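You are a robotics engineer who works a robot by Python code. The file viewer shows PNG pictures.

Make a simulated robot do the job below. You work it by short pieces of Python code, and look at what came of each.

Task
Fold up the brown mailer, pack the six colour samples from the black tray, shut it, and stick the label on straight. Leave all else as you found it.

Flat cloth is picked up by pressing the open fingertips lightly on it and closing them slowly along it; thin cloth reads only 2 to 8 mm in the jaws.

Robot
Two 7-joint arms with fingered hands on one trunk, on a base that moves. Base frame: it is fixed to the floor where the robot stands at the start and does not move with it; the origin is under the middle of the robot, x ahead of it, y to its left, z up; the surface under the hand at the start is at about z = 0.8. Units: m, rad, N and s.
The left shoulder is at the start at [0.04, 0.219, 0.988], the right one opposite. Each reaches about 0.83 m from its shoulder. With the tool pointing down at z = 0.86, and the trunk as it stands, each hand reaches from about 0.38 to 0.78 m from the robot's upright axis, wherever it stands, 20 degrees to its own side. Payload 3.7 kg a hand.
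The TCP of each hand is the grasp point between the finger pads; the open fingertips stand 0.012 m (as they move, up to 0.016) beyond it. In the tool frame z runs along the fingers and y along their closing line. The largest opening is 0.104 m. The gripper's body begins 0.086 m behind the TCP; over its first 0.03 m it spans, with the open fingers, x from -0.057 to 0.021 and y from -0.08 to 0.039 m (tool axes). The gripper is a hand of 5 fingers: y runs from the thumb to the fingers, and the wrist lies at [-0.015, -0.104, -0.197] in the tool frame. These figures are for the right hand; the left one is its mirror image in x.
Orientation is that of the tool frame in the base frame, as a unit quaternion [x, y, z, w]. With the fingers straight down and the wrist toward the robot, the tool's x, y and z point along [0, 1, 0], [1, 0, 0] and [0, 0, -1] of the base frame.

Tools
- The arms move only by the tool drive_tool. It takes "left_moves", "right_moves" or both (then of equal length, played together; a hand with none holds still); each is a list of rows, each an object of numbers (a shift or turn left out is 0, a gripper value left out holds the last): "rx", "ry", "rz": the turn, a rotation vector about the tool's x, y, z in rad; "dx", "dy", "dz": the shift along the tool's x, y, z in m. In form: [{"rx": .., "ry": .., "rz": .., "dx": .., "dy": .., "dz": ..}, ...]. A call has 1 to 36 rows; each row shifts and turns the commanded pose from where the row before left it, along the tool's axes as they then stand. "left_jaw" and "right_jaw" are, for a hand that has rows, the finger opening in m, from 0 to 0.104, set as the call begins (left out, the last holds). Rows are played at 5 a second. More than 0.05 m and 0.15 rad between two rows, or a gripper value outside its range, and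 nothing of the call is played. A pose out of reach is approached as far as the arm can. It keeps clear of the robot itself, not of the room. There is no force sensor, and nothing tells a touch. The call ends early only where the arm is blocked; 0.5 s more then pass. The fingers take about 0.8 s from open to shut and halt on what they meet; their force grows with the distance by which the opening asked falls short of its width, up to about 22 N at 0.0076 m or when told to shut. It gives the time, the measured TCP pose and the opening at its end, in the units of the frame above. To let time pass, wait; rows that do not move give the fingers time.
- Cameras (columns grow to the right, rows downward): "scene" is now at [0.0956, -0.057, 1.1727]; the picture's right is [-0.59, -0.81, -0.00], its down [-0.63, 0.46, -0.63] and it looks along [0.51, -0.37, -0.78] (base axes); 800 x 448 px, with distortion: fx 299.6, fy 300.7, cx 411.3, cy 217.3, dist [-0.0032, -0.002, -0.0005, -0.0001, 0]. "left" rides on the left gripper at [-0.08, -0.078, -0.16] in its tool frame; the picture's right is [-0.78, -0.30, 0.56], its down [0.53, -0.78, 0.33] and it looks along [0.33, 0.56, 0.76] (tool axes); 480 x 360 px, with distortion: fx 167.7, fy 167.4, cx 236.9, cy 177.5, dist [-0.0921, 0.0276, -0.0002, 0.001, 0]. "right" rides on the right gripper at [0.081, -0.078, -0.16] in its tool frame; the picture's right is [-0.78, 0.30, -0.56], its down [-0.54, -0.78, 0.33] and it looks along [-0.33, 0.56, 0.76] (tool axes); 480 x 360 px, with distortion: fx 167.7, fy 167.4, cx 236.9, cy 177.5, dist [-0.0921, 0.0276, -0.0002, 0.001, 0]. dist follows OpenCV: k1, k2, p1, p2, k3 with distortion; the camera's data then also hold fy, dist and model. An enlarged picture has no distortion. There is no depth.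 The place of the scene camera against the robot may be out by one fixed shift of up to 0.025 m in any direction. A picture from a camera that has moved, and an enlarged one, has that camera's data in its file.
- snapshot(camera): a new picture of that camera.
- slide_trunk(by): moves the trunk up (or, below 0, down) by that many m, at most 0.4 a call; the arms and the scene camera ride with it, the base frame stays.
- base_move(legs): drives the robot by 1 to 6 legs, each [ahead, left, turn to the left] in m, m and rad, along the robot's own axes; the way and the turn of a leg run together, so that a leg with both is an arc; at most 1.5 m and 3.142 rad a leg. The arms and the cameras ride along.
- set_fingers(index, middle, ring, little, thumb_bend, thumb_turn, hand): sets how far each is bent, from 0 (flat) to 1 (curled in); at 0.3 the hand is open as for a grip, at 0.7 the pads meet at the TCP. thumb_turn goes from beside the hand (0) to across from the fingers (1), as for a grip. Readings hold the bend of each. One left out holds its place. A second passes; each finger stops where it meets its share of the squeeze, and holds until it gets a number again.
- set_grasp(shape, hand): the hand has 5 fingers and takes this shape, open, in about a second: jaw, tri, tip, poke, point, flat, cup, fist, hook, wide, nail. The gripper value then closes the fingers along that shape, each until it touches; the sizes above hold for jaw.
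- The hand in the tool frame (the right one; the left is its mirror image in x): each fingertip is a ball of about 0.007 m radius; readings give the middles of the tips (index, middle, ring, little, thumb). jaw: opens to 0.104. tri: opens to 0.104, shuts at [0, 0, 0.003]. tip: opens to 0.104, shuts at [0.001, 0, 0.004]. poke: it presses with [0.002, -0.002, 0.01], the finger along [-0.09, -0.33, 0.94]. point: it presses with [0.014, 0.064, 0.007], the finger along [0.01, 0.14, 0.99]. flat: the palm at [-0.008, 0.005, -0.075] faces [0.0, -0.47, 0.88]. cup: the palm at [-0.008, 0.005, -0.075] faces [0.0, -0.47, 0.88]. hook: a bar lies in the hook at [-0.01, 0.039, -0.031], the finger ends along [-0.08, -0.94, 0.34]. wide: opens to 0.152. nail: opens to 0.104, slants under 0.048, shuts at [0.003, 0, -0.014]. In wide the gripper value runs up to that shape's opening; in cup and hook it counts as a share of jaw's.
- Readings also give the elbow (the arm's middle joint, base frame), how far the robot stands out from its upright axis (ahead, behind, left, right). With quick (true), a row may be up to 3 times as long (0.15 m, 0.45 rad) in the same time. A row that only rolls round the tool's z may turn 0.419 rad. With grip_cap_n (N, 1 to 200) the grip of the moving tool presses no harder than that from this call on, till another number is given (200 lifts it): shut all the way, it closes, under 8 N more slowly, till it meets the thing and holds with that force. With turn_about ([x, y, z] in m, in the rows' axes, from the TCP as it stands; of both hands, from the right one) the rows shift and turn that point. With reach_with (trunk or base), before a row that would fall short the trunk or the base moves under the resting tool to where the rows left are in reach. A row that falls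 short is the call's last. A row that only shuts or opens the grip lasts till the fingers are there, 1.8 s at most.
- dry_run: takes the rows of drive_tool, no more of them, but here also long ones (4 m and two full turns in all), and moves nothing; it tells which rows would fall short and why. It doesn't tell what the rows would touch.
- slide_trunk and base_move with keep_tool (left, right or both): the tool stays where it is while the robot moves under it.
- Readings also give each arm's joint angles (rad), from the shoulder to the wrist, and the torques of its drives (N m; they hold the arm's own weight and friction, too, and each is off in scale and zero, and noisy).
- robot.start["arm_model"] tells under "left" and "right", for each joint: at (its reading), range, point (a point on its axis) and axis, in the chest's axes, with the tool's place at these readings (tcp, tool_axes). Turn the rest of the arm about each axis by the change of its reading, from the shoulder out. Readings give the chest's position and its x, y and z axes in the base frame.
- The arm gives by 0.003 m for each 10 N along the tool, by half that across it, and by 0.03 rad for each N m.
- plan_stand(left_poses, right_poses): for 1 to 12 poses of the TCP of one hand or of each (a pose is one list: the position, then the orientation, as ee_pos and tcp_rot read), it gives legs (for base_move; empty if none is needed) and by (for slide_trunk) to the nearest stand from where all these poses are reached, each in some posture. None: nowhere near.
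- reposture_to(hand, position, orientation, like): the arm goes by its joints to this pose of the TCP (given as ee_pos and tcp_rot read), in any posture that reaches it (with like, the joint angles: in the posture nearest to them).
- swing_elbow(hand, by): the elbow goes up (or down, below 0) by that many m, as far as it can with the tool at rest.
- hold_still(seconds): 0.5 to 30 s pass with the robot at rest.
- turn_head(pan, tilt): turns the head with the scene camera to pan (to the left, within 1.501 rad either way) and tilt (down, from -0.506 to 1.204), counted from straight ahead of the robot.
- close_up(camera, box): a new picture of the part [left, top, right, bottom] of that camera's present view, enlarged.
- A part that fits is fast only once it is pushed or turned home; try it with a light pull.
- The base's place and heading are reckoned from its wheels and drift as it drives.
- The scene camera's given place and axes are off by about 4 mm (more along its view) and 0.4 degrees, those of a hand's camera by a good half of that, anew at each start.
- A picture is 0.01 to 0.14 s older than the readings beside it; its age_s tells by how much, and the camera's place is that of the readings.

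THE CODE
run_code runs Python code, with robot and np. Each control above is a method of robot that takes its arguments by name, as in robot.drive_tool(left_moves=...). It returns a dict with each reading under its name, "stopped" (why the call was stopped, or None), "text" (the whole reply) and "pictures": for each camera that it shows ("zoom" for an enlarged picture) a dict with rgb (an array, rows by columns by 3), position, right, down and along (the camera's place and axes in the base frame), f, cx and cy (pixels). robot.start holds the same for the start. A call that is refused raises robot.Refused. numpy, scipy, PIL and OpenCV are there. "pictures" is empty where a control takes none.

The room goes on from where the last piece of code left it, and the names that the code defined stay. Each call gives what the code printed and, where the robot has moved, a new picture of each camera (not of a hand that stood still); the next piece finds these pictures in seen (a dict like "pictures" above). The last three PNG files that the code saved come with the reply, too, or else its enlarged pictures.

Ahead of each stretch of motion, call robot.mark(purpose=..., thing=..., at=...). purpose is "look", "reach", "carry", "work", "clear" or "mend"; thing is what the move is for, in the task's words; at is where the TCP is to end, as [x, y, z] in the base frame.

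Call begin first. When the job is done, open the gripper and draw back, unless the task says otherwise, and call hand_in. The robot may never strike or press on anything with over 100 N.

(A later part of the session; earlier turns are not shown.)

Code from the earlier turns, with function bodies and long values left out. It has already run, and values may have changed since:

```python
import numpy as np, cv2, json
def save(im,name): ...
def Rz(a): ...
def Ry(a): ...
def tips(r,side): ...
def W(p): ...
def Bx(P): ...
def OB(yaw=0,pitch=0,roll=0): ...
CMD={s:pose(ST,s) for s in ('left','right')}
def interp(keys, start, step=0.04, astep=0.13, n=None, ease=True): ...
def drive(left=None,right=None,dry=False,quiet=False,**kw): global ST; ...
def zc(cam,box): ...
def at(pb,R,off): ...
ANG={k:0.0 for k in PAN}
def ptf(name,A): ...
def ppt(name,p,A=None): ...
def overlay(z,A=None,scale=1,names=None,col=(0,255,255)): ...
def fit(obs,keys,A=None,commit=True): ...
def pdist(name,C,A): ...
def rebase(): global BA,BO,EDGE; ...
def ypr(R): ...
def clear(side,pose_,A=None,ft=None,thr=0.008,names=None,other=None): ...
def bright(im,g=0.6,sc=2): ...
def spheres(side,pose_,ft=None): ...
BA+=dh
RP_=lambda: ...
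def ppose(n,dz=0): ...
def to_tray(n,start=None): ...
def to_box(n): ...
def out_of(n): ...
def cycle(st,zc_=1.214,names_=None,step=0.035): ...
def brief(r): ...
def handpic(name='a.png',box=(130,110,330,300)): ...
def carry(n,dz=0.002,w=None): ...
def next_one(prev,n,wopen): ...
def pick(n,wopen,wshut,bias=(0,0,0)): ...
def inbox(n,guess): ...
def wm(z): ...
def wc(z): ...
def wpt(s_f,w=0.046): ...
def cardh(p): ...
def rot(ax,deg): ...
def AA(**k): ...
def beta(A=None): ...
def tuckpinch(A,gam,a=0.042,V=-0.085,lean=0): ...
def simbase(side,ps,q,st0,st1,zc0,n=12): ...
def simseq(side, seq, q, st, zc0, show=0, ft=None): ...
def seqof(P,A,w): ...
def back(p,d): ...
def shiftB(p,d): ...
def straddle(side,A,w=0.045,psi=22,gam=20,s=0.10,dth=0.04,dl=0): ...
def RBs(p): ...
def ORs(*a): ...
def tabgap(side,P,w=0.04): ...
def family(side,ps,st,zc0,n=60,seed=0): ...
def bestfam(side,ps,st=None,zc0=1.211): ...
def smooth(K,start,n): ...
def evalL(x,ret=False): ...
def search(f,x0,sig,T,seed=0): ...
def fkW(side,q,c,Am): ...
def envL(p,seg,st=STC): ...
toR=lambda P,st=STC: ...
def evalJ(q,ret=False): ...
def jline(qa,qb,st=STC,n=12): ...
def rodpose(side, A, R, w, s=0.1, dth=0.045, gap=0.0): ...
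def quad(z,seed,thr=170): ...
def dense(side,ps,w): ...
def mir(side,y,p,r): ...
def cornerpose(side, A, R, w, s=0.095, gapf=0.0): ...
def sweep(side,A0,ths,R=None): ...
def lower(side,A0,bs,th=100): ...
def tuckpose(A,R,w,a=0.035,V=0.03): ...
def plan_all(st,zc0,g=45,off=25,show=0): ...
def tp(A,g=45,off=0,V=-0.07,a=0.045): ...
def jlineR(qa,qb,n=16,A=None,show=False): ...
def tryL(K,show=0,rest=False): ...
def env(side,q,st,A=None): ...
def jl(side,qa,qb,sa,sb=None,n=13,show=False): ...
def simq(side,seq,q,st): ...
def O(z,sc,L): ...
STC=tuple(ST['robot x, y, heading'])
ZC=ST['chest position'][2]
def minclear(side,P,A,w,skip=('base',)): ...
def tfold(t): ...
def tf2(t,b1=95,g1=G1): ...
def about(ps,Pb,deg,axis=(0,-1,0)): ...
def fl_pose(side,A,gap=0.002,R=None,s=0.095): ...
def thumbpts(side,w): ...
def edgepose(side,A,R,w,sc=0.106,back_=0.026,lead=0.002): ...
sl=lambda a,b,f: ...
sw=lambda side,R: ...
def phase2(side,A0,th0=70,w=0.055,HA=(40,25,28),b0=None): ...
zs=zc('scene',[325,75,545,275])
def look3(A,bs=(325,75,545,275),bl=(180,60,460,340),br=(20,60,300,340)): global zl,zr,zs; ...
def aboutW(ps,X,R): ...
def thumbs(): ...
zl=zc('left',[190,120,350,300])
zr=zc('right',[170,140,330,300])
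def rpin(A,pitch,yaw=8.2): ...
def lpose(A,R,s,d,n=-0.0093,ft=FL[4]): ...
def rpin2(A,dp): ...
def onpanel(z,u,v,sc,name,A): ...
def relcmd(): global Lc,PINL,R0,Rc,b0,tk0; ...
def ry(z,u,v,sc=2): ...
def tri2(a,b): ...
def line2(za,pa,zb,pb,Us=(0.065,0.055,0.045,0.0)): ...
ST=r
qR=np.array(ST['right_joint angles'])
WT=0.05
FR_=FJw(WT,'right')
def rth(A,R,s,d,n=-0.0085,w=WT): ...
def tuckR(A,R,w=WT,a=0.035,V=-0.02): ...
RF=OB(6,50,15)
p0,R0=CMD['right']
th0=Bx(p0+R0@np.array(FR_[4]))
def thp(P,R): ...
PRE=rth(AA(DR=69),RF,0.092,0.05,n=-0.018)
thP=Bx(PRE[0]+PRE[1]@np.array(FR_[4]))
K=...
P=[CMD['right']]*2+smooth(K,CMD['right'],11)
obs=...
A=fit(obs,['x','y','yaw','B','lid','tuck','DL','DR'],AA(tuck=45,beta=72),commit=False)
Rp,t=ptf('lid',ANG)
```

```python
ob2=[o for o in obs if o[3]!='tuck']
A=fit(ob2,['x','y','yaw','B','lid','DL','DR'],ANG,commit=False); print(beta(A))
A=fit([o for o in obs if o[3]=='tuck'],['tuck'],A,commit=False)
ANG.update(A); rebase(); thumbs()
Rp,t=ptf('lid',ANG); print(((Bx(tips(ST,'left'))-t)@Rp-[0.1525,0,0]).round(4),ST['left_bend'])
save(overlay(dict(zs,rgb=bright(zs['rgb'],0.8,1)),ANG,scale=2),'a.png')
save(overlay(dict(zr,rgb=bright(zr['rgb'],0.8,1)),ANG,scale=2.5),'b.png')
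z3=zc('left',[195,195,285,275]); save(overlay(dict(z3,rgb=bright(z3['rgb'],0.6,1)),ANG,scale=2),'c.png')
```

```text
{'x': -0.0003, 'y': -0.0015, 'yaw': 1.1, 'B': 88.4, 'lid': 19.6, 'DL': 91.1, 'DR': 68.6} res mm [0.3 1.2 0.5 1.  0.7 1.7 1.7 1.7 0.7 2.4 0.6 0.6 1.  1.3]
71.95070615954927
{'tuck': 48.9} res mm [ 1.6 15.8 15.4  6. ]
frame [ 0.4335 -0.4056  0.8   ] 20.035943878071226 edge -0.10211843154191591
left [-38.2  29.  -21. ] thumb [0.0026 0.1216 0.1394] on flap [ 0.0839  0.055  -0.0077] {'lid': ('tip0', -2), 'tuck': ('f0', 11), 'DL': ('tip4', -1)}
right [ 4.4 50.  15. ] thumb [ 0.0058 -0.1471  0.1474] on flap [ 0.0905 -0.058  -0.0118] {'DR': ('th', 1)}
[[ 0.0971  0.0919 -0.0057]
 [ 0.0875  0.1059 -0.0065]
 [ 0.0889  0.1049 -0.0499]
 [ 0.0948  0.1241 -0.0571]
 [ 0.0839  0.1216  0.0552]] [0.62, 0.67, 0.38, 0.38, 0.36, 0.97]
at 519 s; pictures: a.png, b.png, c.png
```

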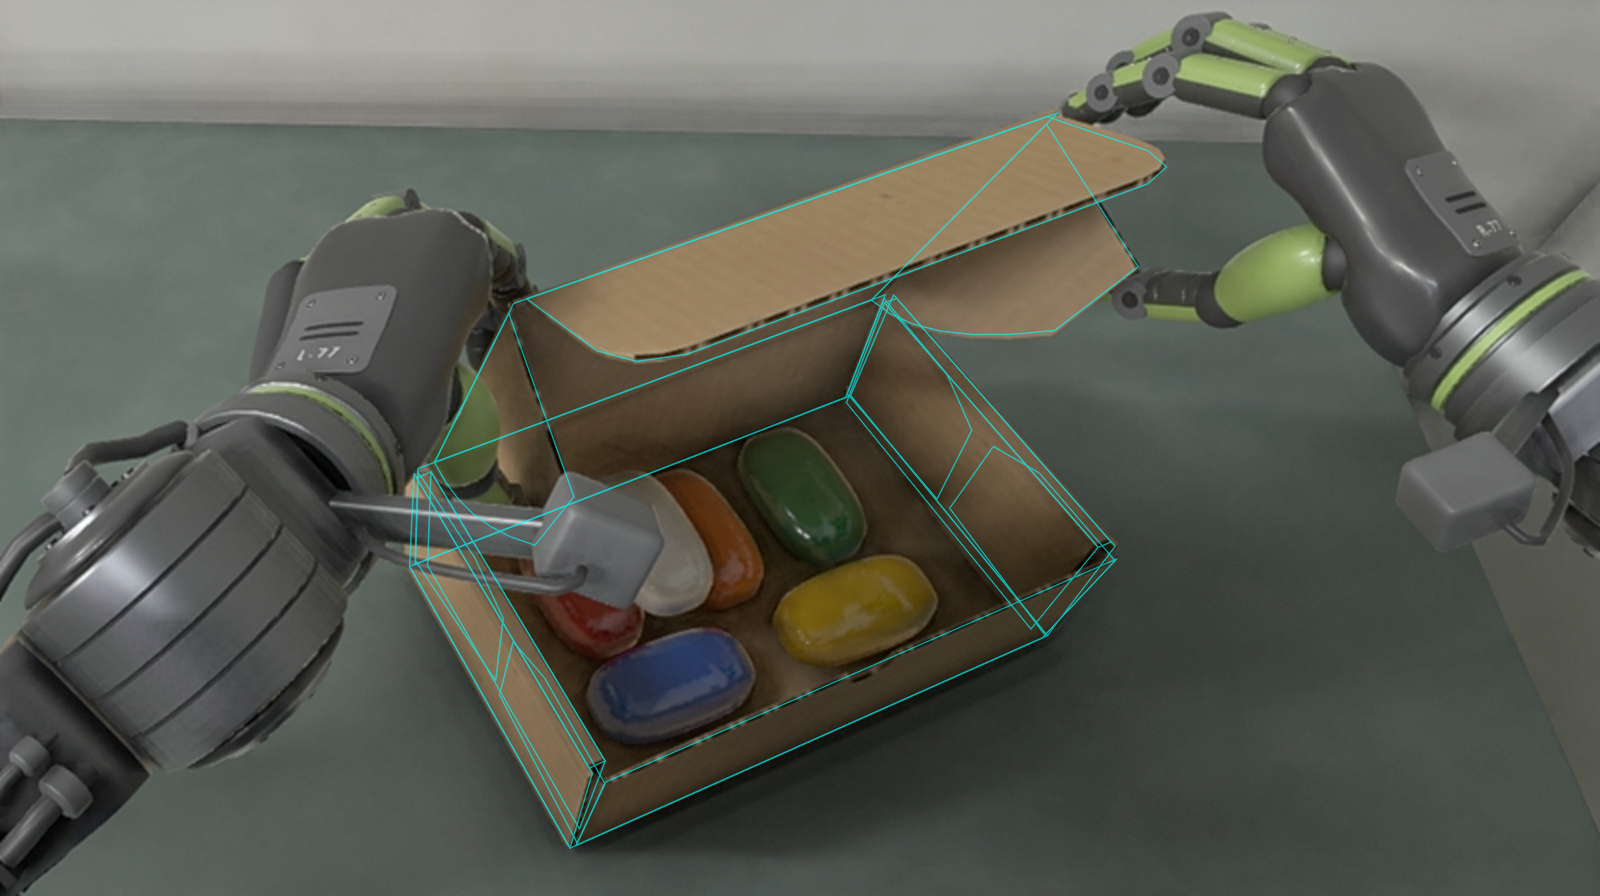

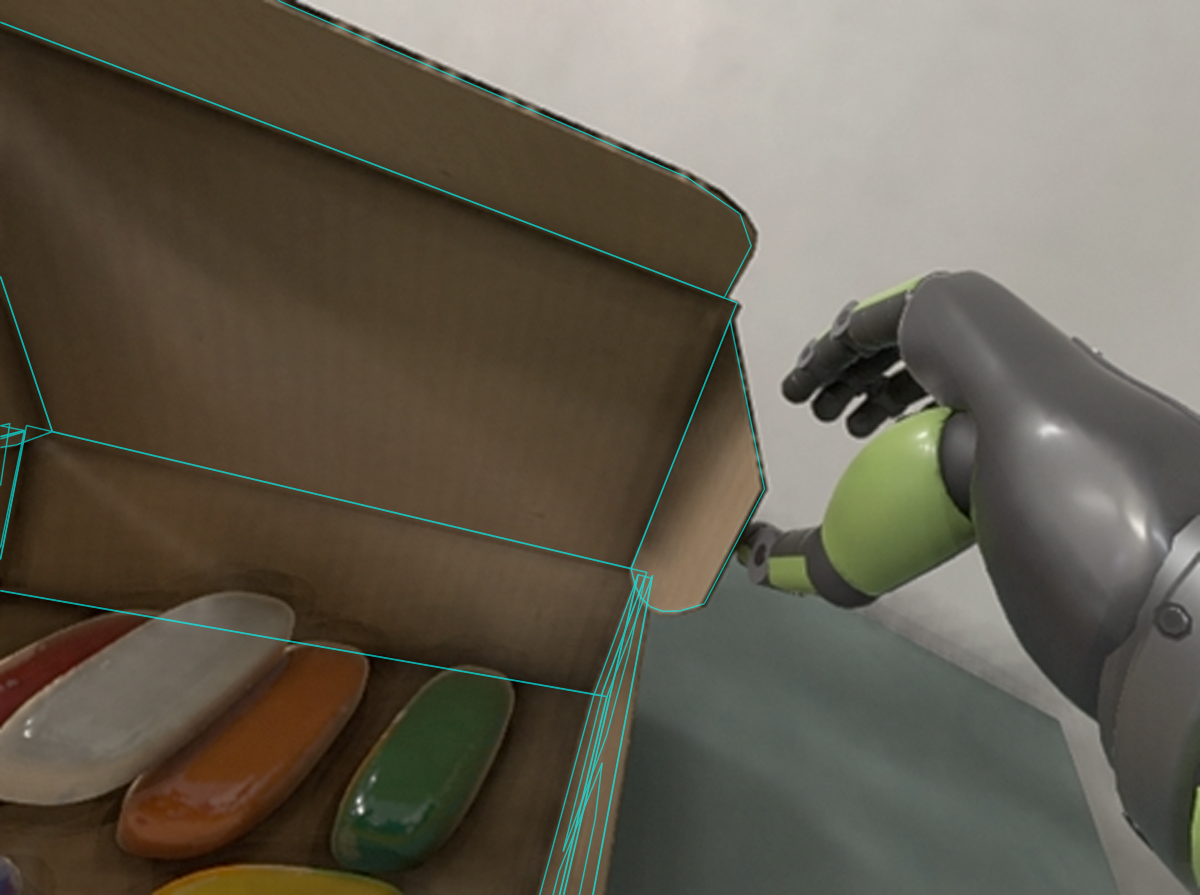

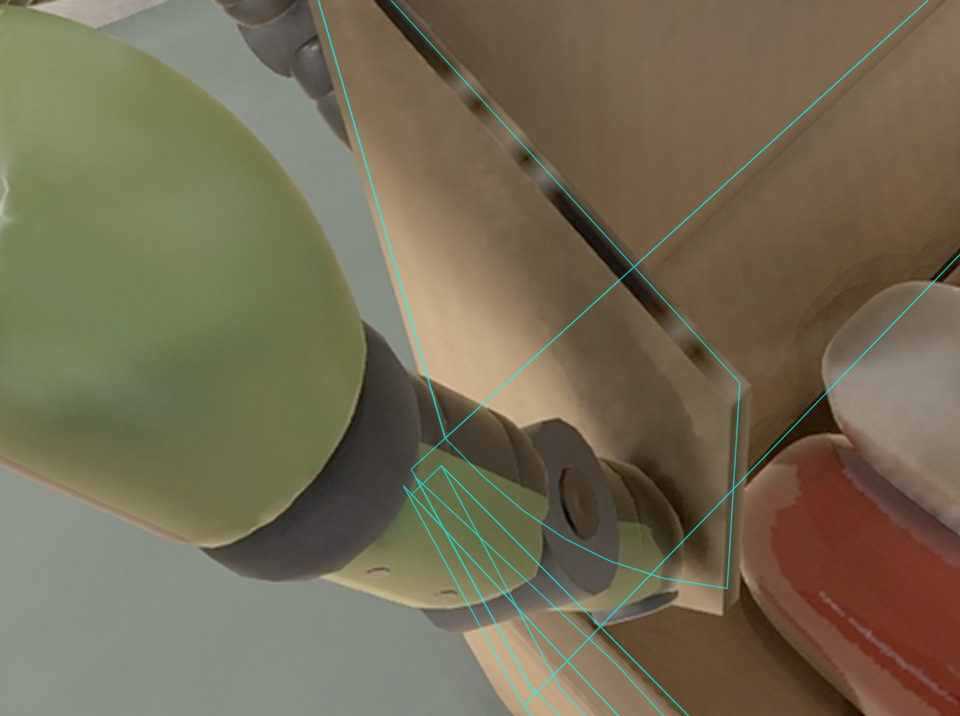

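```python
FL=np.array(ST['left_fingertips']); b0=beta(); RF=CMD['right'][1]
qR=np.array(ST['right_joint angles']); qL=np.array(ST['left_joint angles'])
HG=ppt('lid',(0.1525,0),ANG); print(HG)
def lidturn(ps,db):  # rigid turn of a hand pose with the lid by db degrees toward shut
    return aboutW(ps,W(HG),Rz(BA)@Ry(-db)@Rz(-BA))
Rp,t=ptf('DR',ANG); Lr=(Bx(CMD['right'][0]+RF@np.array(FR_[4]))-t)@Rp-[0.1525,-0.115,0]; print(Lr)
SL=[];SR=[]
for f in (0.15,0.45,0.75,1.0):
    A_=AA(DR=ANG['DR']+(90-ANG['DR'])*f); SR.append((rth(A_,RF,Lr[0],-Lr[1]+(0.05+Lr[1])*min(1,f*1.5),n=Lr[2]+(-0.008-Lr[2])*min(1,f*2.5)),A_,WT)); SL.append((CMD['left'],A_,0.07))
for f in np.cumsum([0.5,1,1,1,1,1,1,1,0.5])/8:
    db=(b0-52)*f; A_=AA(beta=b0-db,DR=90); SR.append((rth(A_,RF,Lr[0]-0.002*f,0.05,n=-0.008),A_,WT)); SL.append((lidturn(CMD['left'],db),A_,0.07))
for (pl,A_,w),(pr,_,_) in zip(SL,SR):
    print(round(beta(A_),1),round(A_['DR']),ypr(pl[1]),clear('left',pl,A_,FL,thr=0.015,other=spheres('right',pr,FR_)),clear('right',pr,A_,FR_,thr=0.015))
print(simseq('left',SL,qL,STC,ZC)); print(simseq('right',SR,qR,STC,ZC))
```

```text
[0.0811 0.     0.0768]
[ 0.0897 -0.0564 -0.0122]
72.0 72 [-38.2  29.  -21. ] {'lid': ('tip0', -2), 'tuck': ('f0', 12), 'DL': ('tip4', -2)} {'DR': ('th', -1)}
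72.0 78 [-38.2  29.  -21. ] {'lid': ('tip0', -2), 'tuck': ('f0', 12), 'DL': ('tip4', -2)} {'DR': ('th', -2)}
72.0 85 [-38.2  29.  -21. ] {'lid': ('tip0', -2), 'tuck': ('f0', 12), 'DL': ('tip4', -2)} {'lid': ('tip0', 10), 'DR': ('th', -1)}
72.0 90 [-38.2  29.  -21. ] {'lid': ('tip0', -2), 'tuck': ('f0', 12), 'DL': ('tip4', -2)} {'lid': ('tip0', 5), 'tuck': ('f0', 14), 'DR': ('tip4', -1)}
70.7 90 [-38.6  30.  -20.2] {'lid': ('tip0', -2), 'tuck': ('f0', 12), 'DL': ('tip4', -2)} {'lid': ('tip0', 5), 'tuck': ('f0', 14), 'DR': ('tip4', -1)}
68.2 90 [-39.3  32.1 -18.7] {'lid': ('tip0', -2), 'tuck': ('f0', 12), 'DL': ('tip4', -2)} {'lid': ('tip0', 6), 'tuck': ('f0', 14), 'DR': ('tip4', -1)}
65.7 90 [-39.9  34.1 -17.1] {'lid': ('tip0', -2), 'tuck': ('f0', 12), 'DL': ('tip4', -2)} {'lid': ('tip0', 7), 'tuck': ('f0', 15), 'DR': ('tip4', -1)}
63.2 90 [-40.4  36.1 -15.5] {'lid': ('tip0', -2), 'tuck': ('f0', 12), 'DL': ('tip4', -2)} {'lid': ('tip0', 8), 'DR': ('tip4', -1)}
60.7 90 [-40.9  38.1 -13.8] {'lid': ('tip0', -2), 'tuck': ('f0', 12), 'DL': ('tip4', -2)} {'lid': ('tip0', 8), 'DR': ('tip4', -1)}
58.2 90 [-41.4  40.  -12.2] {'lid': ('tip0', -2), 'tuck': ('f0', 12), 'DL': ('tip4', -2)} {'lid': ('tip0', 9), 'DR': ('tip4', -1)}
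55.7 90 [-41.7  41.9 -10.5] {'lid': ('tip0', -2), 'tuck': ('f0', 12), 'DL': ('tip4', -2)} {'lid': ('tip0', 10), 'DR': ('tip4', -1)}
53.2 90 [-42.1  43.8  -8.9] {'lid': ('tip0', -2), 'tuck': ('f0', 12), 'DL': ('tip4', -2)} {'lid': ('tip0', 10), 'DR': ('tip4', -1)}
52.0 90 [-42.2  44.7  -8. ] {'lid': ('tip0', -2), 'tuck': ('f0', 12), 'DL': ('tip4', -2)} {'lid': ('tip0', 10), 'DR': ('tip4', -1)}
(array([ 0.2342,  0.2349, -0.9886,  2.0459, -0.7034, -0.9336,  1.0906]), 'err 0.0002 marg 0.43 card 0.131 cab 0.478 lid 0.120 table 0.056 sw 0.34 dq 0.07')
(array([ 0.167 ,  1.0244, -0.4968,  1.6863,  0.1397,  0.219 ,  1.0923]), 'err 0.0001 marg 0.80 card 0.661 cab 0.172 lid 0.104 table 0.137 sw 0.43 dq 0.03')
at 519 s; pictures: none, as the robot has not moved
```

```python
robot.mark(purpose='work',thing='dust flaps and lid of the mailer',at=SL[-1][0][0].round(4).tolist())
r=drive(left=[s[0] for s in SL],right=[s[0] for s in SR])
Ap=SL[-1][1]
look3(Ap,bs=(400,100,600,280),bl=(200,60,460,340),br=(0,60,300,340))
```

```text
t 521.7
left tcp [0.0174 0.1049 0.1488] meas-cmd mm [-1.1  1.5  3.4] rot [0.002 0.001 0.002] w 0.0543 elbow [-0.143  0.543  0.117] q [ 0.22  0.23 -0.98  2.06 -0.7  -0.94  1.07]
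   tips [[0.0268, 0.0916, 0.1594], [0.0325, 0.1063, 0.1516], [0.0659, 0.1051, 0.1794], [0.068, 0.1242, 0.1886], [-0.0139, 0.1223, 0.111]]
right tcp [ 0.0057 -0.1289  0.142 ] meas-cmd mm [-1.8 -0.5  1. ] rot [-0.003  0.001  0.001] w 0.051 elbow [-0.493 -0.137  0.25 ] q [ 0.17  1.02 -0.5   1.7   0.14  0.21  1.08]
   tips [[0.0295, -0.1272, 0.1657], [0.031, -0.1431, 0.1617], [0.03, -0.1596, 0.1593], [0.0233, -0.1776, 0.164], [-0.015, -0.1231, 0.115]]
at 522 s; pictures: scene, right, left, a.png, b.png, c.png
```

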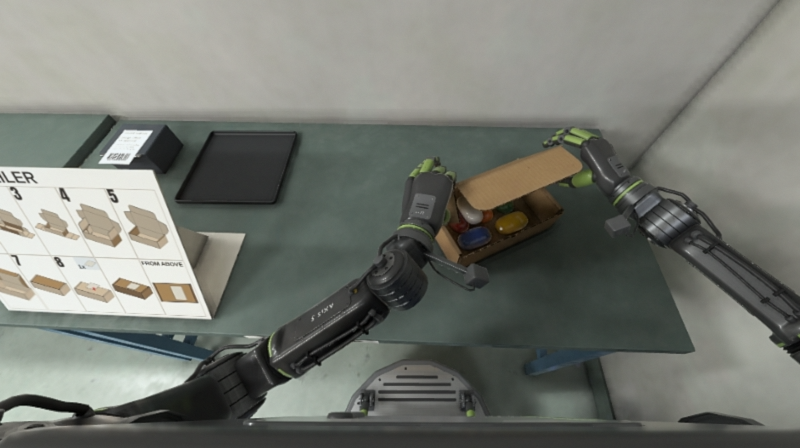

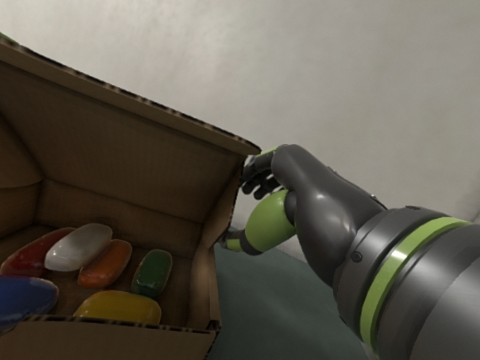

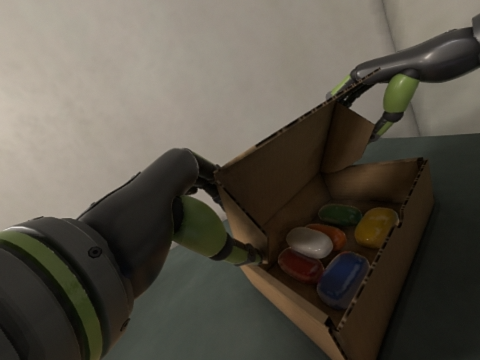

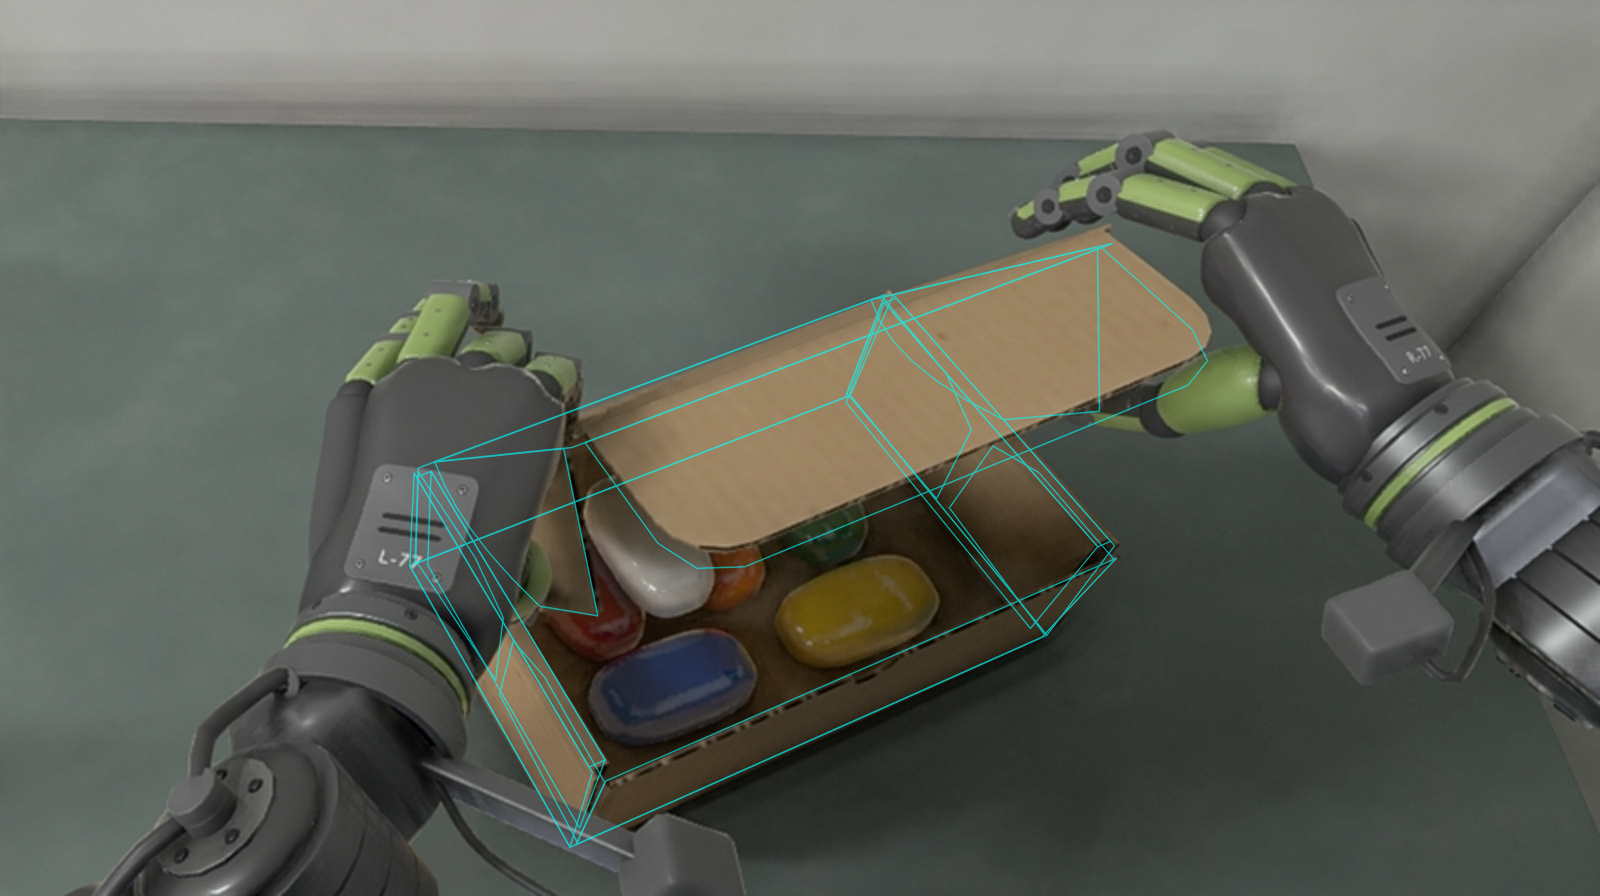

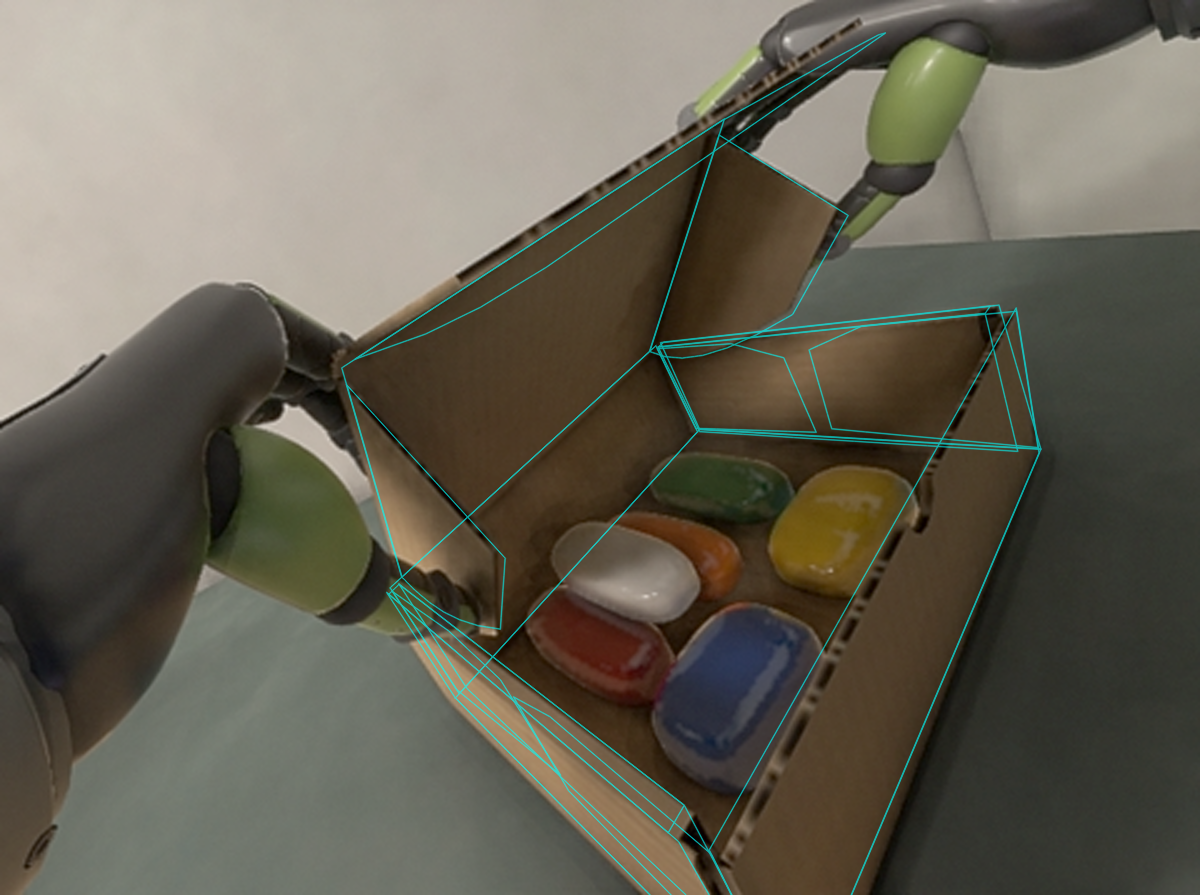

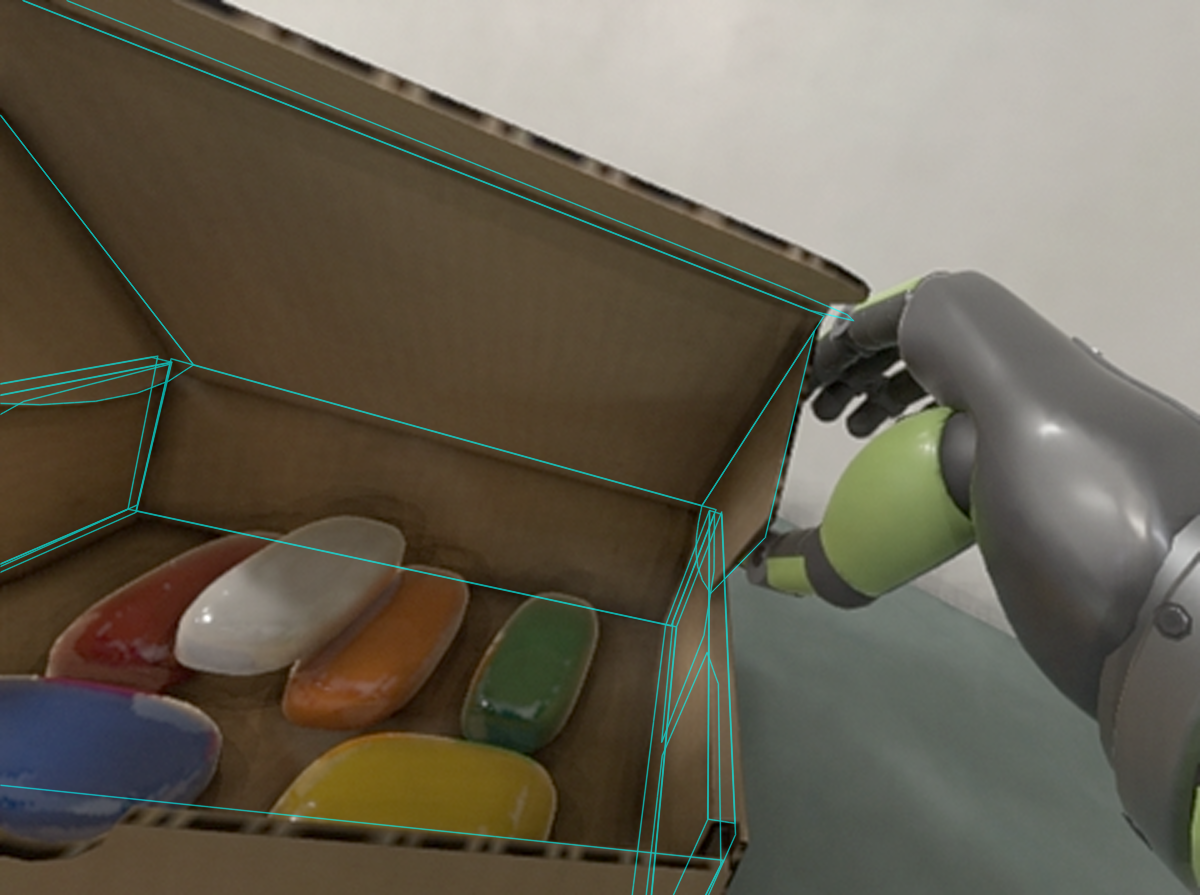

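```python
obs=O(zs,2,[(572,850,'base',(-0.079,0.126)),(1108,229,'lid',(0.3065,-0.115)),(1049,637,'base',(-0.079,-0.126)),(1120,547,'F',(-0.1525,-0.123))])+O(zl,2.5,[(840,210,'DR',(0.277,-0.179)),(786,312,'DR',(0.22,-0.179)),(498,556,'DL',(0.277,0.179)),(497,635,'DL',(0.22,0.179)),(1012,316,'F',(-0.1525,-0.123)),(1040,452,'base',(-0.079,-0.126)),(338,356,'lid',(0.3065,0.115)),(722,878,'F',(-0.1525,0.123))])+O(zr,2.5,[(826,310,'lid',(0.3065,-0.115)),(777,528,'DR',(0.277,-0.179)),(700,510,'lid',(0.1525,-0.115)),(188,372,'lid',(0.1525,0.115))])
A=fit(obs,['x','y','yaw','B','F','lid','DL','DR'],Ap,commit=False); print(beta(A))
# tuck: free edge points
def edgefit(A,pts):
    best=None
    for tk in np.arange(20,125,0.5):
        B=dict(A,tuck=tk); e=[onpanel(z,u,v,sc,'tuck',B)[0][0] for z,u,v,sc in pts]
        a,b=ppt('tuck',(0.374,-0.09),B),ppt('tuck',(0.374,0.09),B); d=[]
        for z,u,v,sc in pts:
            o,dd=ry(z,u,v,sc); n=np.cross(dd,b-a); d.append((a-o)@n/np.linalg.norm(n))
        c=np.sum(np.square(d))
        if best is None or c<best[0]: best=(c,tk,np.round(np.array(d)*1000,1))
    return best[1:]
print(edgefit(A,[(zs,1000,443,2),(zs,800,521,2),(zl,600,189,2.5),(zr,500,128,2.5)]))
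z1=zc('left',[300,140,400,215]); save(bright(z1['rgb'],0.55,2),'a.png')
z2=zc('right',[0,150,100,225]); save(bright(z2['rgb'],0.55,2),'b.png')
z3=zc('right',[140,190,250,340]); save(bright(z3['rgb'],0.55,2),'c.png')
```

```text
{'x': -0.0014, 'y': 0.0001, 'yaw': 0.6, 'B': 88.1, 'F': 86.9, 'lid': 38.5, 'DL': 88.7, 'DR': 89.2} res mm [1.2 1.4 1.4 3.7 0.7 2.1 0.7 1.1 3.7 2.  1.5 4.  0.9 1.5 2.8 3.2]
53.417606799607526
(np.float64(46.0), array([-0.2, -1.9,  0.3,  0.6]))
at 522 s; pictures: a.png, b.png, c.png
```

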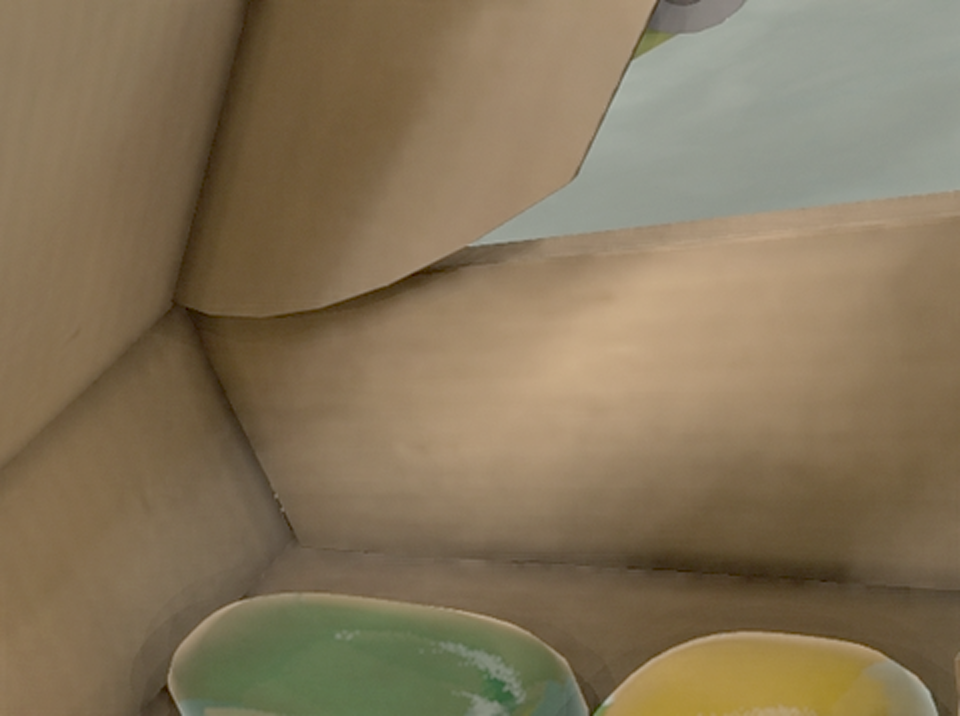

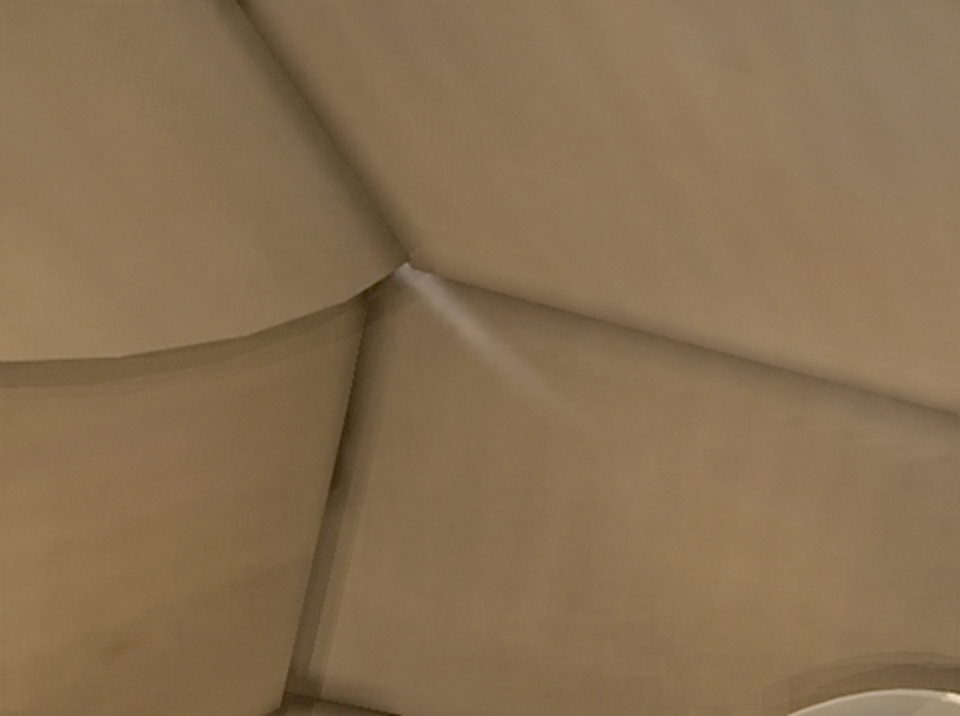

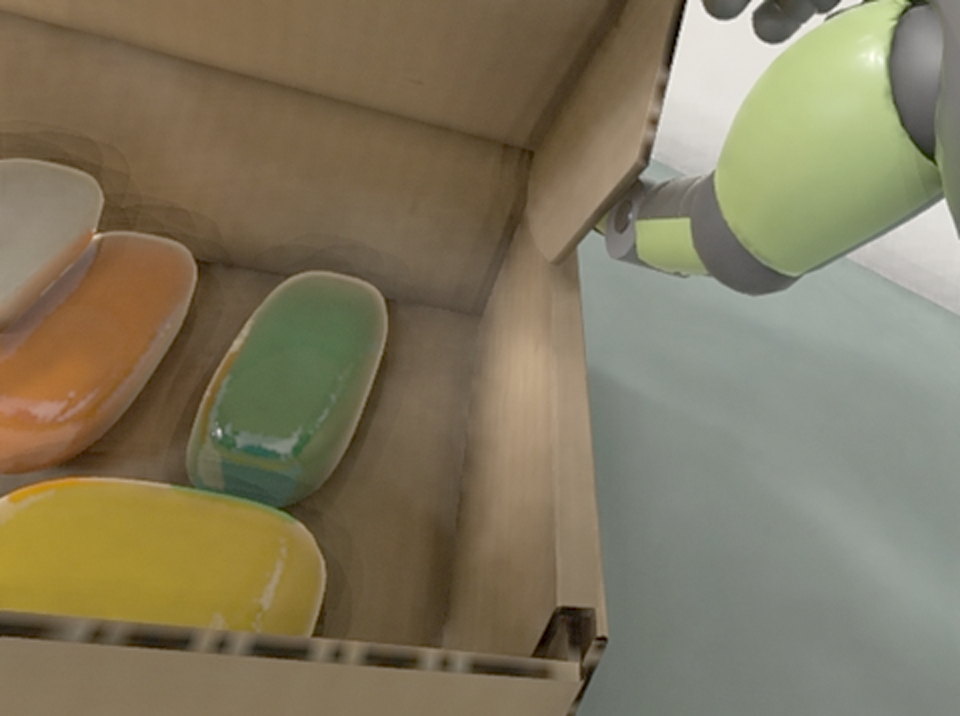

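```python
A['tuck']=46.0; ANG.update(A); rebase(); thumbs()
FL=np.array(ST['left_fingertips']); FR_=np.array(ST['right_fingertips']); print(FR_.tolist()); b0=beta(); HG=ppt('lid',(0.1525,0),ANG)
qR=np.array(ST['right_joint angles']); qL=np.array(ST['left_joint angles'])
def tuckR(A,R,a=0.048,V=0.0,n=-0.009): return at(ppt('tuck',(0.3065+a,V,n),A),R,FR_[4])
def fgap(ps,A):
    C,r_,nm=spheres('right',ps,FR_); Rp,t=ptf('lid',A); T=(Bx(ps[0]+FR_@ps[1].T)-t)@Rp-[0.3065,0,0]
    idx=[i for i,n in enumerate(nm) if n[0]=='f' or n in ('tip0','tip1','tip2','tip3')]
    d=np.minimum(pdist('lid',C[idx],A),pdist('tuck',C[idx],A))-r_[idx]; return d.min(),nm[idx[d.argmin()]],T
def solvep(A,a,yaw=4,roll=0,V=0.0,gap=0):
    for p in np.arange(70,-20,-0.25):
        ps=tuckR(A,OB(yaw,p,roll),a,V); g,n,T=fgap(ps,A)
        if g<gap: return p,ps,n,T
for b_,tk,a in ((38,105,0.048),(34,105,0.048),(30,105,0.048),(25,105,0.048),(21,104,0.045),(18,101,0.038),(15,98,0.03)):
    A_=AA(beta=b_,tuck=tk); p,ps,n,T=solvep(A_,a); print(b_,tk,a,'pitch',p,n,(T[:3]*1000).round().tolist(),'tip',ppt('tuck',(0.374,0),A_).round(4),clear('right',ps,A_,FR_,thr=0.015),simseq('right',seqof(interp([ps],CMD['right']),A_,WT),qR,STC,ZC))
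```

```text
frame [ 0.4321 -0.406   0.8   ] 20.665752273016544 edge -0.10069995626166076
left [-42.8  44.7  -8. ] thumb [-0.0111  0.1223  0.111 ] on flap [ 0.0827  0.0541 -0.0061] {'lid': ('tip0', -1), 'tuck': ('f0', 11), 'DL': ('tip4', -3)}
right [ 3.8 50.  15. ] thumb [-0.0149 -0.123   0.115 ] on flap [ 0.0881 -0.0547 -0.0072] {'lid': ('tip0', 9), 'tuck': ('f0', 17), 'DR': ('tip4', -2)}
[[0.0059, 0.0329, 0.0035], [-0.0106, 0.0333, 0.0035], [-0.027, 0.0332, 0.0006], [-0.0427, 0.0349, -0.0114], [0.0002, -0.0344, 0.0026]]
38 105 0.048 pitch 20.5 tip0 [[-39.0, 10.0, -8.0], [-40.0, -6.0, -9.0], [-39.0, -23.0, -11.0]] tip [-0.0663  0.      0.1094] {'lid': ('tip0', 0), 'tuck': ('tip4', 0)} (array([ 0.7265,  1.1858, -1.1079,  2.2633,  0.4313, -0.6872,  0.8698]), 'err 0.0002 marg 0.25 card 0.548 cab 0.170 lid 0.126 table 0.149 sw 0.30 dq 0.20')
34 105 0.048 pitch 24.5 tip0 [[-39.0, 10.0, -8.0], [-40.0, -6.0, -9.0], [-39.0, -23.0, -11.0]] tip [-0.0682  0.      0.099 ] {'lid': ('tip0', 0), 'tuck': ('tip4', 0)} (array([ 0.5104,  1.184 , -0.9533,  2.2657,  0.2881, -0.611 ,  0.9037]), 'err 0.0002 marg 0.25 card 0.555 cab 0.170 lid 0.126 table 0.150 sw 0.30 dq 0.22')
30 105 0.048 pitch 28.5 tip0 [[-39.0, 10.0, -8.0], [-40.0, -7.0, -9.0], [-39.0, -23.0, -11.0]] tip [-0.0694  0.      0.0885] {'lid': ('tip0', 0), 'tuck': ('tip4', 0)} (array([ 0.2835,  1.1546, -0.7798,  2.2549,  0.1541, -0.5296,  0.9215]), 'err 0.0001 marg 0.26 card 0.559 cab 0.170 lid 0.123 table 0.147 sw 0.30 dq 0.20')
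25 105 0.048 pitch 33.5 tip0 [[-39.0, 10.0, -8.0], [-40.0, -7.0, -9.0], [-39.0, -23.0, -11.0]] tip [-0.0698  0.      0.0754] {'F': ('tip4', 12), 'lid': ('tip0', 0), 'tuck': ('tip4', 0)} (array([ 0.0295,  1.0738, -0.5737,  2.2231,  0.0223, -0.4135,  0.9019]), 'err 0.0001 marg 0.29 card 0.563 cab 0.168 lid 0.121 table 0.143 sw 0.31 dq 0.17')
21 104 0.045 pitch 33.0 tip0 [[-42.0, 10.0, -8.0], [-43.0, -7.0, -9.0], [-42.0, -23.0, -11.0]] tip [-0.0705  0.      0.0649] {'F': ('tip4', 4), 'lid': ('tip0', 0), 'tuck': ('tip4', 0)} (array([ 0.0222,  1.065 , -0.58  ,  2.2087,  0.0144, -0.4063,  0.897 ]), 'err 0.0001 marg 0.30 card 0.564 cab 0.168 lid 0.120 table 0.142 sw 0.31 dq 0.17')
18 101 0.038 pitch 27.25 tip0 [[-46.0, 10.0, -8.0], [-47.0, -7.0, -9.0], [-46.0, -23.0, -11.0]] tip [-0.0732  0.      0.0573] {'F': ('tip4', 3), 'lid': ('tip0', 0), 'tuck': ('tip4', 0)} (array([ 0.2367,  1.1328, -0.781 ,  2.2204,  0.1185, -0.508 ,  0.9148]), 'err 0.0001 marg 0.29 card 0.561 cab 0.170 lid 0.120 table 0.144 sw 0.31 dq 0.20')
15 98 0.03 pitch 21.25 tip0 [[-50.0, 10.0, -8.0], [-51.0, -6.0, -9.0], [-50.0, -23.0, -11.0]] tip [-0.0755  0.      0.0496] {'F': ('tip4', 3), 'lid': ('tip0', 0), 'tuck': ('tip4', 0)} (array([ 0.4836,  1.1631, -0.9981,  2.2207,  0.2621, -0.6028,  0.8942]), 'err 0.0001 marg 0.29 card 0.553 cab 0.170 lid 0.121 table 0.145 sw 0.31 dq 0.18')
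at 522 s; pictures: none, as the robot has not moved
```

```python
pl0=CMD['left']; Xf=pl0[0]+pl0[1]@FL[:2].mean(0)
def lefthold(b_,ease=1.0):
    db=b0-b_; X=lidturn((Xf,np.eye(3)),db)[0]; R=Rz(-3.5*ease)@Rz(BA)@Ry(-0.3*db)@Rz(-BA)@pl0[1]
    return (X-R@FL[:2].mean(0),R)
VT=-0.025
RT=OB(4,21,0); p0,R0=CMD['right']; th0=Bx(p0+R0@FR_[4])
def thp(P,R): return at(P,R,FR_[4])
K=[thp((th0[0]-0.006,-0.139,th0[2]+0.025),sl(R0,RT,0.1)),thp((-0.05,-0.148,0.185),sl(R0,RT,0.35)),thp((-0.072,-0.115,0.222),sl(R0,RT,0.65)),thp((-0.08,-0.06,0.215),sl(R0,RT,0.9)),tuckR(AA(beta=42,tuck=46),RT,0.048,VT,n=-0.016)]
P1=smooth(K,CMD['right'],13)
SR=[];SL=[]
for i,ps in enumerate(P1):
    f=np.clip((i+1)/9,0,1); f=f*f*(3-2*f); b_=b0+(42-b0)*f; A_=AA(beta=b_,DL=87,DR=87); SR.append((ps,A_,WT)); SL.append((lefthold(b_,min(1,(i+1)/2)),A_,0.07))
for f in np.cumsum([0.6,1,1,1,1,1,1,0.8,0.4])/7.8:
    b_=42-5*f; A_=AA(beta=b_,tuck=46+59*f,DL=87,DR=87); SR.append((tuckR(A_,RT,0.048,VT),A_,WT)); SL.append((lefthold(b_),A_,0.07))
for i,((pl,A_,w),(pr,_,_)) in enumerate(zip(SL,SR)):
    Ah=AA(beta=min(b0,beta(A_)+3),tuck=A_['tuck'],DL=87,DR=87)
    print(round(beta(A_),1),round(A_['tuck']),clear('left',pl,A_,FL,thr=0.012,other=spheres('right',pr,FR_)),'R',clear('right',pr,A_,FR_,thr=0.015),clear('right',pr,Ah,FR_,thr=0.01) if i<13 else '')
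print(simseq('left',SL,qL,STC,ZC)); print(simseq('right',SR,qR,STC,ZC,3))
drive(left=[s[0] for s in SL],right=[s[0] for s in SR],dry=True)
```

```text
53.0 46 {'lid': ('tip0', -2), 'tuck': ('f0', 12), 'DL': ('tip4', -5)} R {'DR': ('tip4', 2)} {'DR': ('tip4', 2)}
52.0 46 {'lid': ('tip0', -2), 'DL': ('tip4', -3)} R {'DR': ('tip4', 13)} {}
50.5 46 {'lid': ('tip0', -2), 'DL': ('tip4', -4)} R {} {}
48.7 46 {'lid': ('tip0', -2), 'DL': ('tip4', -4)} R {} {}
46.8 46 {'lid': ('tip0', -2), 'DL': ('tip4', -4)} R {} {}
45.0 46 {'lid': ('tip1', -2), 'DL': ('tip4', -4), 'OL': ('tip4', 12), 'TL': ('tip4', 11), 'IL': ('tip4', 12)} R {} {}
43.4 46 {'lid': ('tip1', -2), 'DL': ('tip4', -4), 'OL': ('tip4', 10), 'TL': ('tip4', 9), 'IL': ('tip4', 10)} R {} {}
42.4 46 {'lid': ('tip1', -2), 'DL': ('tip4', -4), 'OL': ('tip4', 8), 'TL': ('tip4', 8), 'IL': ('tip4', 8)} R {} {}
42.0 46 {'lid': ('tip1', -2), 'DL': ('tip4', -4), 'OL': ('tip4', 8), 'TL': ('tip4', 8), 'IL': ('tip4', 8)} R {} {}
42.0 46 {'lid': ('tip1', -2), 'DL': ('tip4', -4), 'OL': ('tip4', 8), 'TL': ('tip4', 8), 'IL': ('tip4', 8)} R {} {}
42.0 46 {'lid': ('tip1', -2), 'DL': ('tip4', -4), 'OL': ('tip4', 8), 'TL': ('tip4', 8), 'IL': ('tip4', 8)} R {} {}
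42.0 46 {'lid': ('tip1', -2), 'DL': ('tip4', -4), 'OL': ('tip4', 8), 'TL': ('tip4', 8), 'IL': ('tip4', 8)} R {'tuck': ('tip4', 13)} {'tuck': ('tip4', 4)}
42.0 46 {'lid': ('tip1', -2), 'DL': ('tip4', -4), 'OL': ('tip4', 8), 'TL': ('tip4', 8), 'IL': ('tip4', 8)} R {'tuck': ('tip4', 7)} {'tuck': ('tip4', -1)}
41.6 51 {'lid': ('tip1', -2), 'DL': ('tip4', -4), 'OL': ('tip4', 7), 'TL': ('tip4', 7), 'IL': ('tip4', 8)} R {'tuck': ('tip4', 0)} 
41.0 58 {'lid': ('tip1', -2), 'DL': ('tip4', -4), 'OL': ('tip4', 7), 'TL': ('tip4', 6), 'IL': ('tip4', 7)} R {'lid': ('tip0', 15), 'tuck': ('tip4', 0)} 
40.3 66 {'lid': ('tip1', -2), 'FL': ('tip4', 11), 'DL': ('tip4', -4), 'OL': ('tip4', 6), 'TL': ('tip4', 5), 'IL': ('tip4', 6)} R {'lid': ('tip0', 10), 'tuck': ('tip4', 0)} 
39.7 73 {'lid': ('tip1', -2), 'FL': ('tip4', 10), 'DL': ('tip4', -4), 'OL': ('tip4', 5), 'TL': ('tip4', 5), 'IL': ('tip4', 5)} R {'lid': ('tip0', 7), 'tuck': ('tip4', 0)} 
39.1 81 {'lid': ('tip1', -2), 'FL': ('tip4', 9), 'DL': ('tip4', -4), 'OL': ('tip4', 4), 'TL': ('tip4', 4), 'IL': ('tip4', 4)} R {'lid': ('tip0', 4), 'tuck': ('tip4', 0)} 
38.4 88 {'lid': ('tip1', -2), 'FL': ('tip4', 8), 'DL': ('tip4', -4), 'OL': ('tip4', 3), 'TL': ('tip4', 3), 'IL': ('tip4', 3)} R {'lid': ('tip0', 1), 'tuck': ('tip4', 0)} 
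37.8 96 {'lid': ('tip1', -2), 'FL': ('tip4', 7), 'DL': ('tip4', -4), 'OL': ('tip4', 2), 'TL': ('tip4', 2), 'IL': ('tip4', 3)} R {'lid': ('tip0', 0), 'tuck': ('tip4', 0)} 
37.3 102 {'lid': ('tip1', -2), 'FL': ('tip4', 6), 'DL': ('tip4', -4), 'OL': ('tip4', 2), 'TL': ('tip4', 1), 'IL': ('tip4', 2)} R {'lid': ('tip0', 0), 'tuck': ('tip4', 0)} 
37.0 105 {'lid': ('tip1', -2), 'FL': ('tip4', 6), 'DL': ('tip4', -4), 'OL': ('tip4', 1), 'TL': ('tip4', 1), 'IL': ('tip4', 2)} R {'lid': ('tip0', 0), 'tuck': ('tip4', 0)} 
(array([ 0.1684,  0.2594, -1.01  ,  2.0078, -0.8523, -0.7999,  1.1456]), 'err 0.0002 marg 0.46 card 0.149 cab 0.475 lid 0.124 table 0.053 sw 0.35 dq 0.04')
0 e0.000 m0.82 card0.675 cab0.170 lid0.108 tab0.149 sw0.44 dq0.04 el [ 0.02 -0.71  1.06] [ 0.21  1.07 -0.53  1.69  0.15  0.21  1.12]
3 e0.000 m0.69 card0.677 cab0.170 lid0.141 tab0.230 sw0.40 dq0.12 el [ 0.02 -0.74  1.15] [ 0.47  1.36 -0.79  1.83  0.14  0.13  1.32]
6 e0.034 m0.00 card0.673 cab0.170 lid0.182 tab0.303 sw0.36 dq1.09 el [ 0.01 -0.75  1.23] [ 2.23  1.47 -2.52  2.03 -1.56  0.07  3.  ]
9 e0.000 m0.00 card0.617 cab0.170 lid0.173 tab0.094 sw0.30 dq0.29 el [ 0.06 -0.6   0.95] [ 0.22  0.51  0.21  2.23 -2.18  1.4   3.  ]
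12 e0.000 m0.00 card0.577 cab0.170 lid0.157 tab0.073 sw0.28 dq0.03 el [ 0.05 -0.56  0.93] [ 0.18  0.39  0.13  2.33 -2.35  1.48  3.  ]
15 e0.000 m0.06 card0.579 cab0.170 lid0.165 tab0.066 sw0.29 dq0.03 el [ 0.03 -0.55  0.93] [ 0.09  0.36  0.13  2.3  -2.37  1.39  2.94]
18 e0.000 m0.11 card0.575 cab0.170 lid0.171 tab0.062 sw0.30 dq0.02 el [ 0.02 -0.54  0.92] [ 0.06  0.34  0.11  2.25 -2.4   1.32  2.89]
21 e0.000 m0.14 card0.569 cab0.170 lid0.156 tab0.060 sw0.31 dq0.01 el [ 0.02 -0.54  0.92] [ 0.05  0.33  0.08  2.21 -2.42  1.28  2.86]
(array([ 0.0549,  0.326 ,  0.0839,  2.2108, -2.418 ,  1.2813,  2.8621]), 'err 0.0942 marg 0.00 card 0.569 cab 0.170 lid 0.108 table 0.060 sw 0.28 dq 1.60')
every row is in reach
left fingertips at the last pose, as now bent (base frame): [[0.408, -0.317, 0.94], [0.411, -0.301, 0.933], [0.44, -0.294, 0.964], [0.436, -0.274, 0.973], [0.365, -0.298, 0.888]]
right fingertips at the last pose, as now bent (base frame): [[0.431, -0.423, 0.951], [0.439, -0.438, 0.951], [0.444, -0.453, 0.955], [0.448, -0.468, 0.967], [0.377, -0.454, 0.928]]
at 522 s; pictures: scene
```

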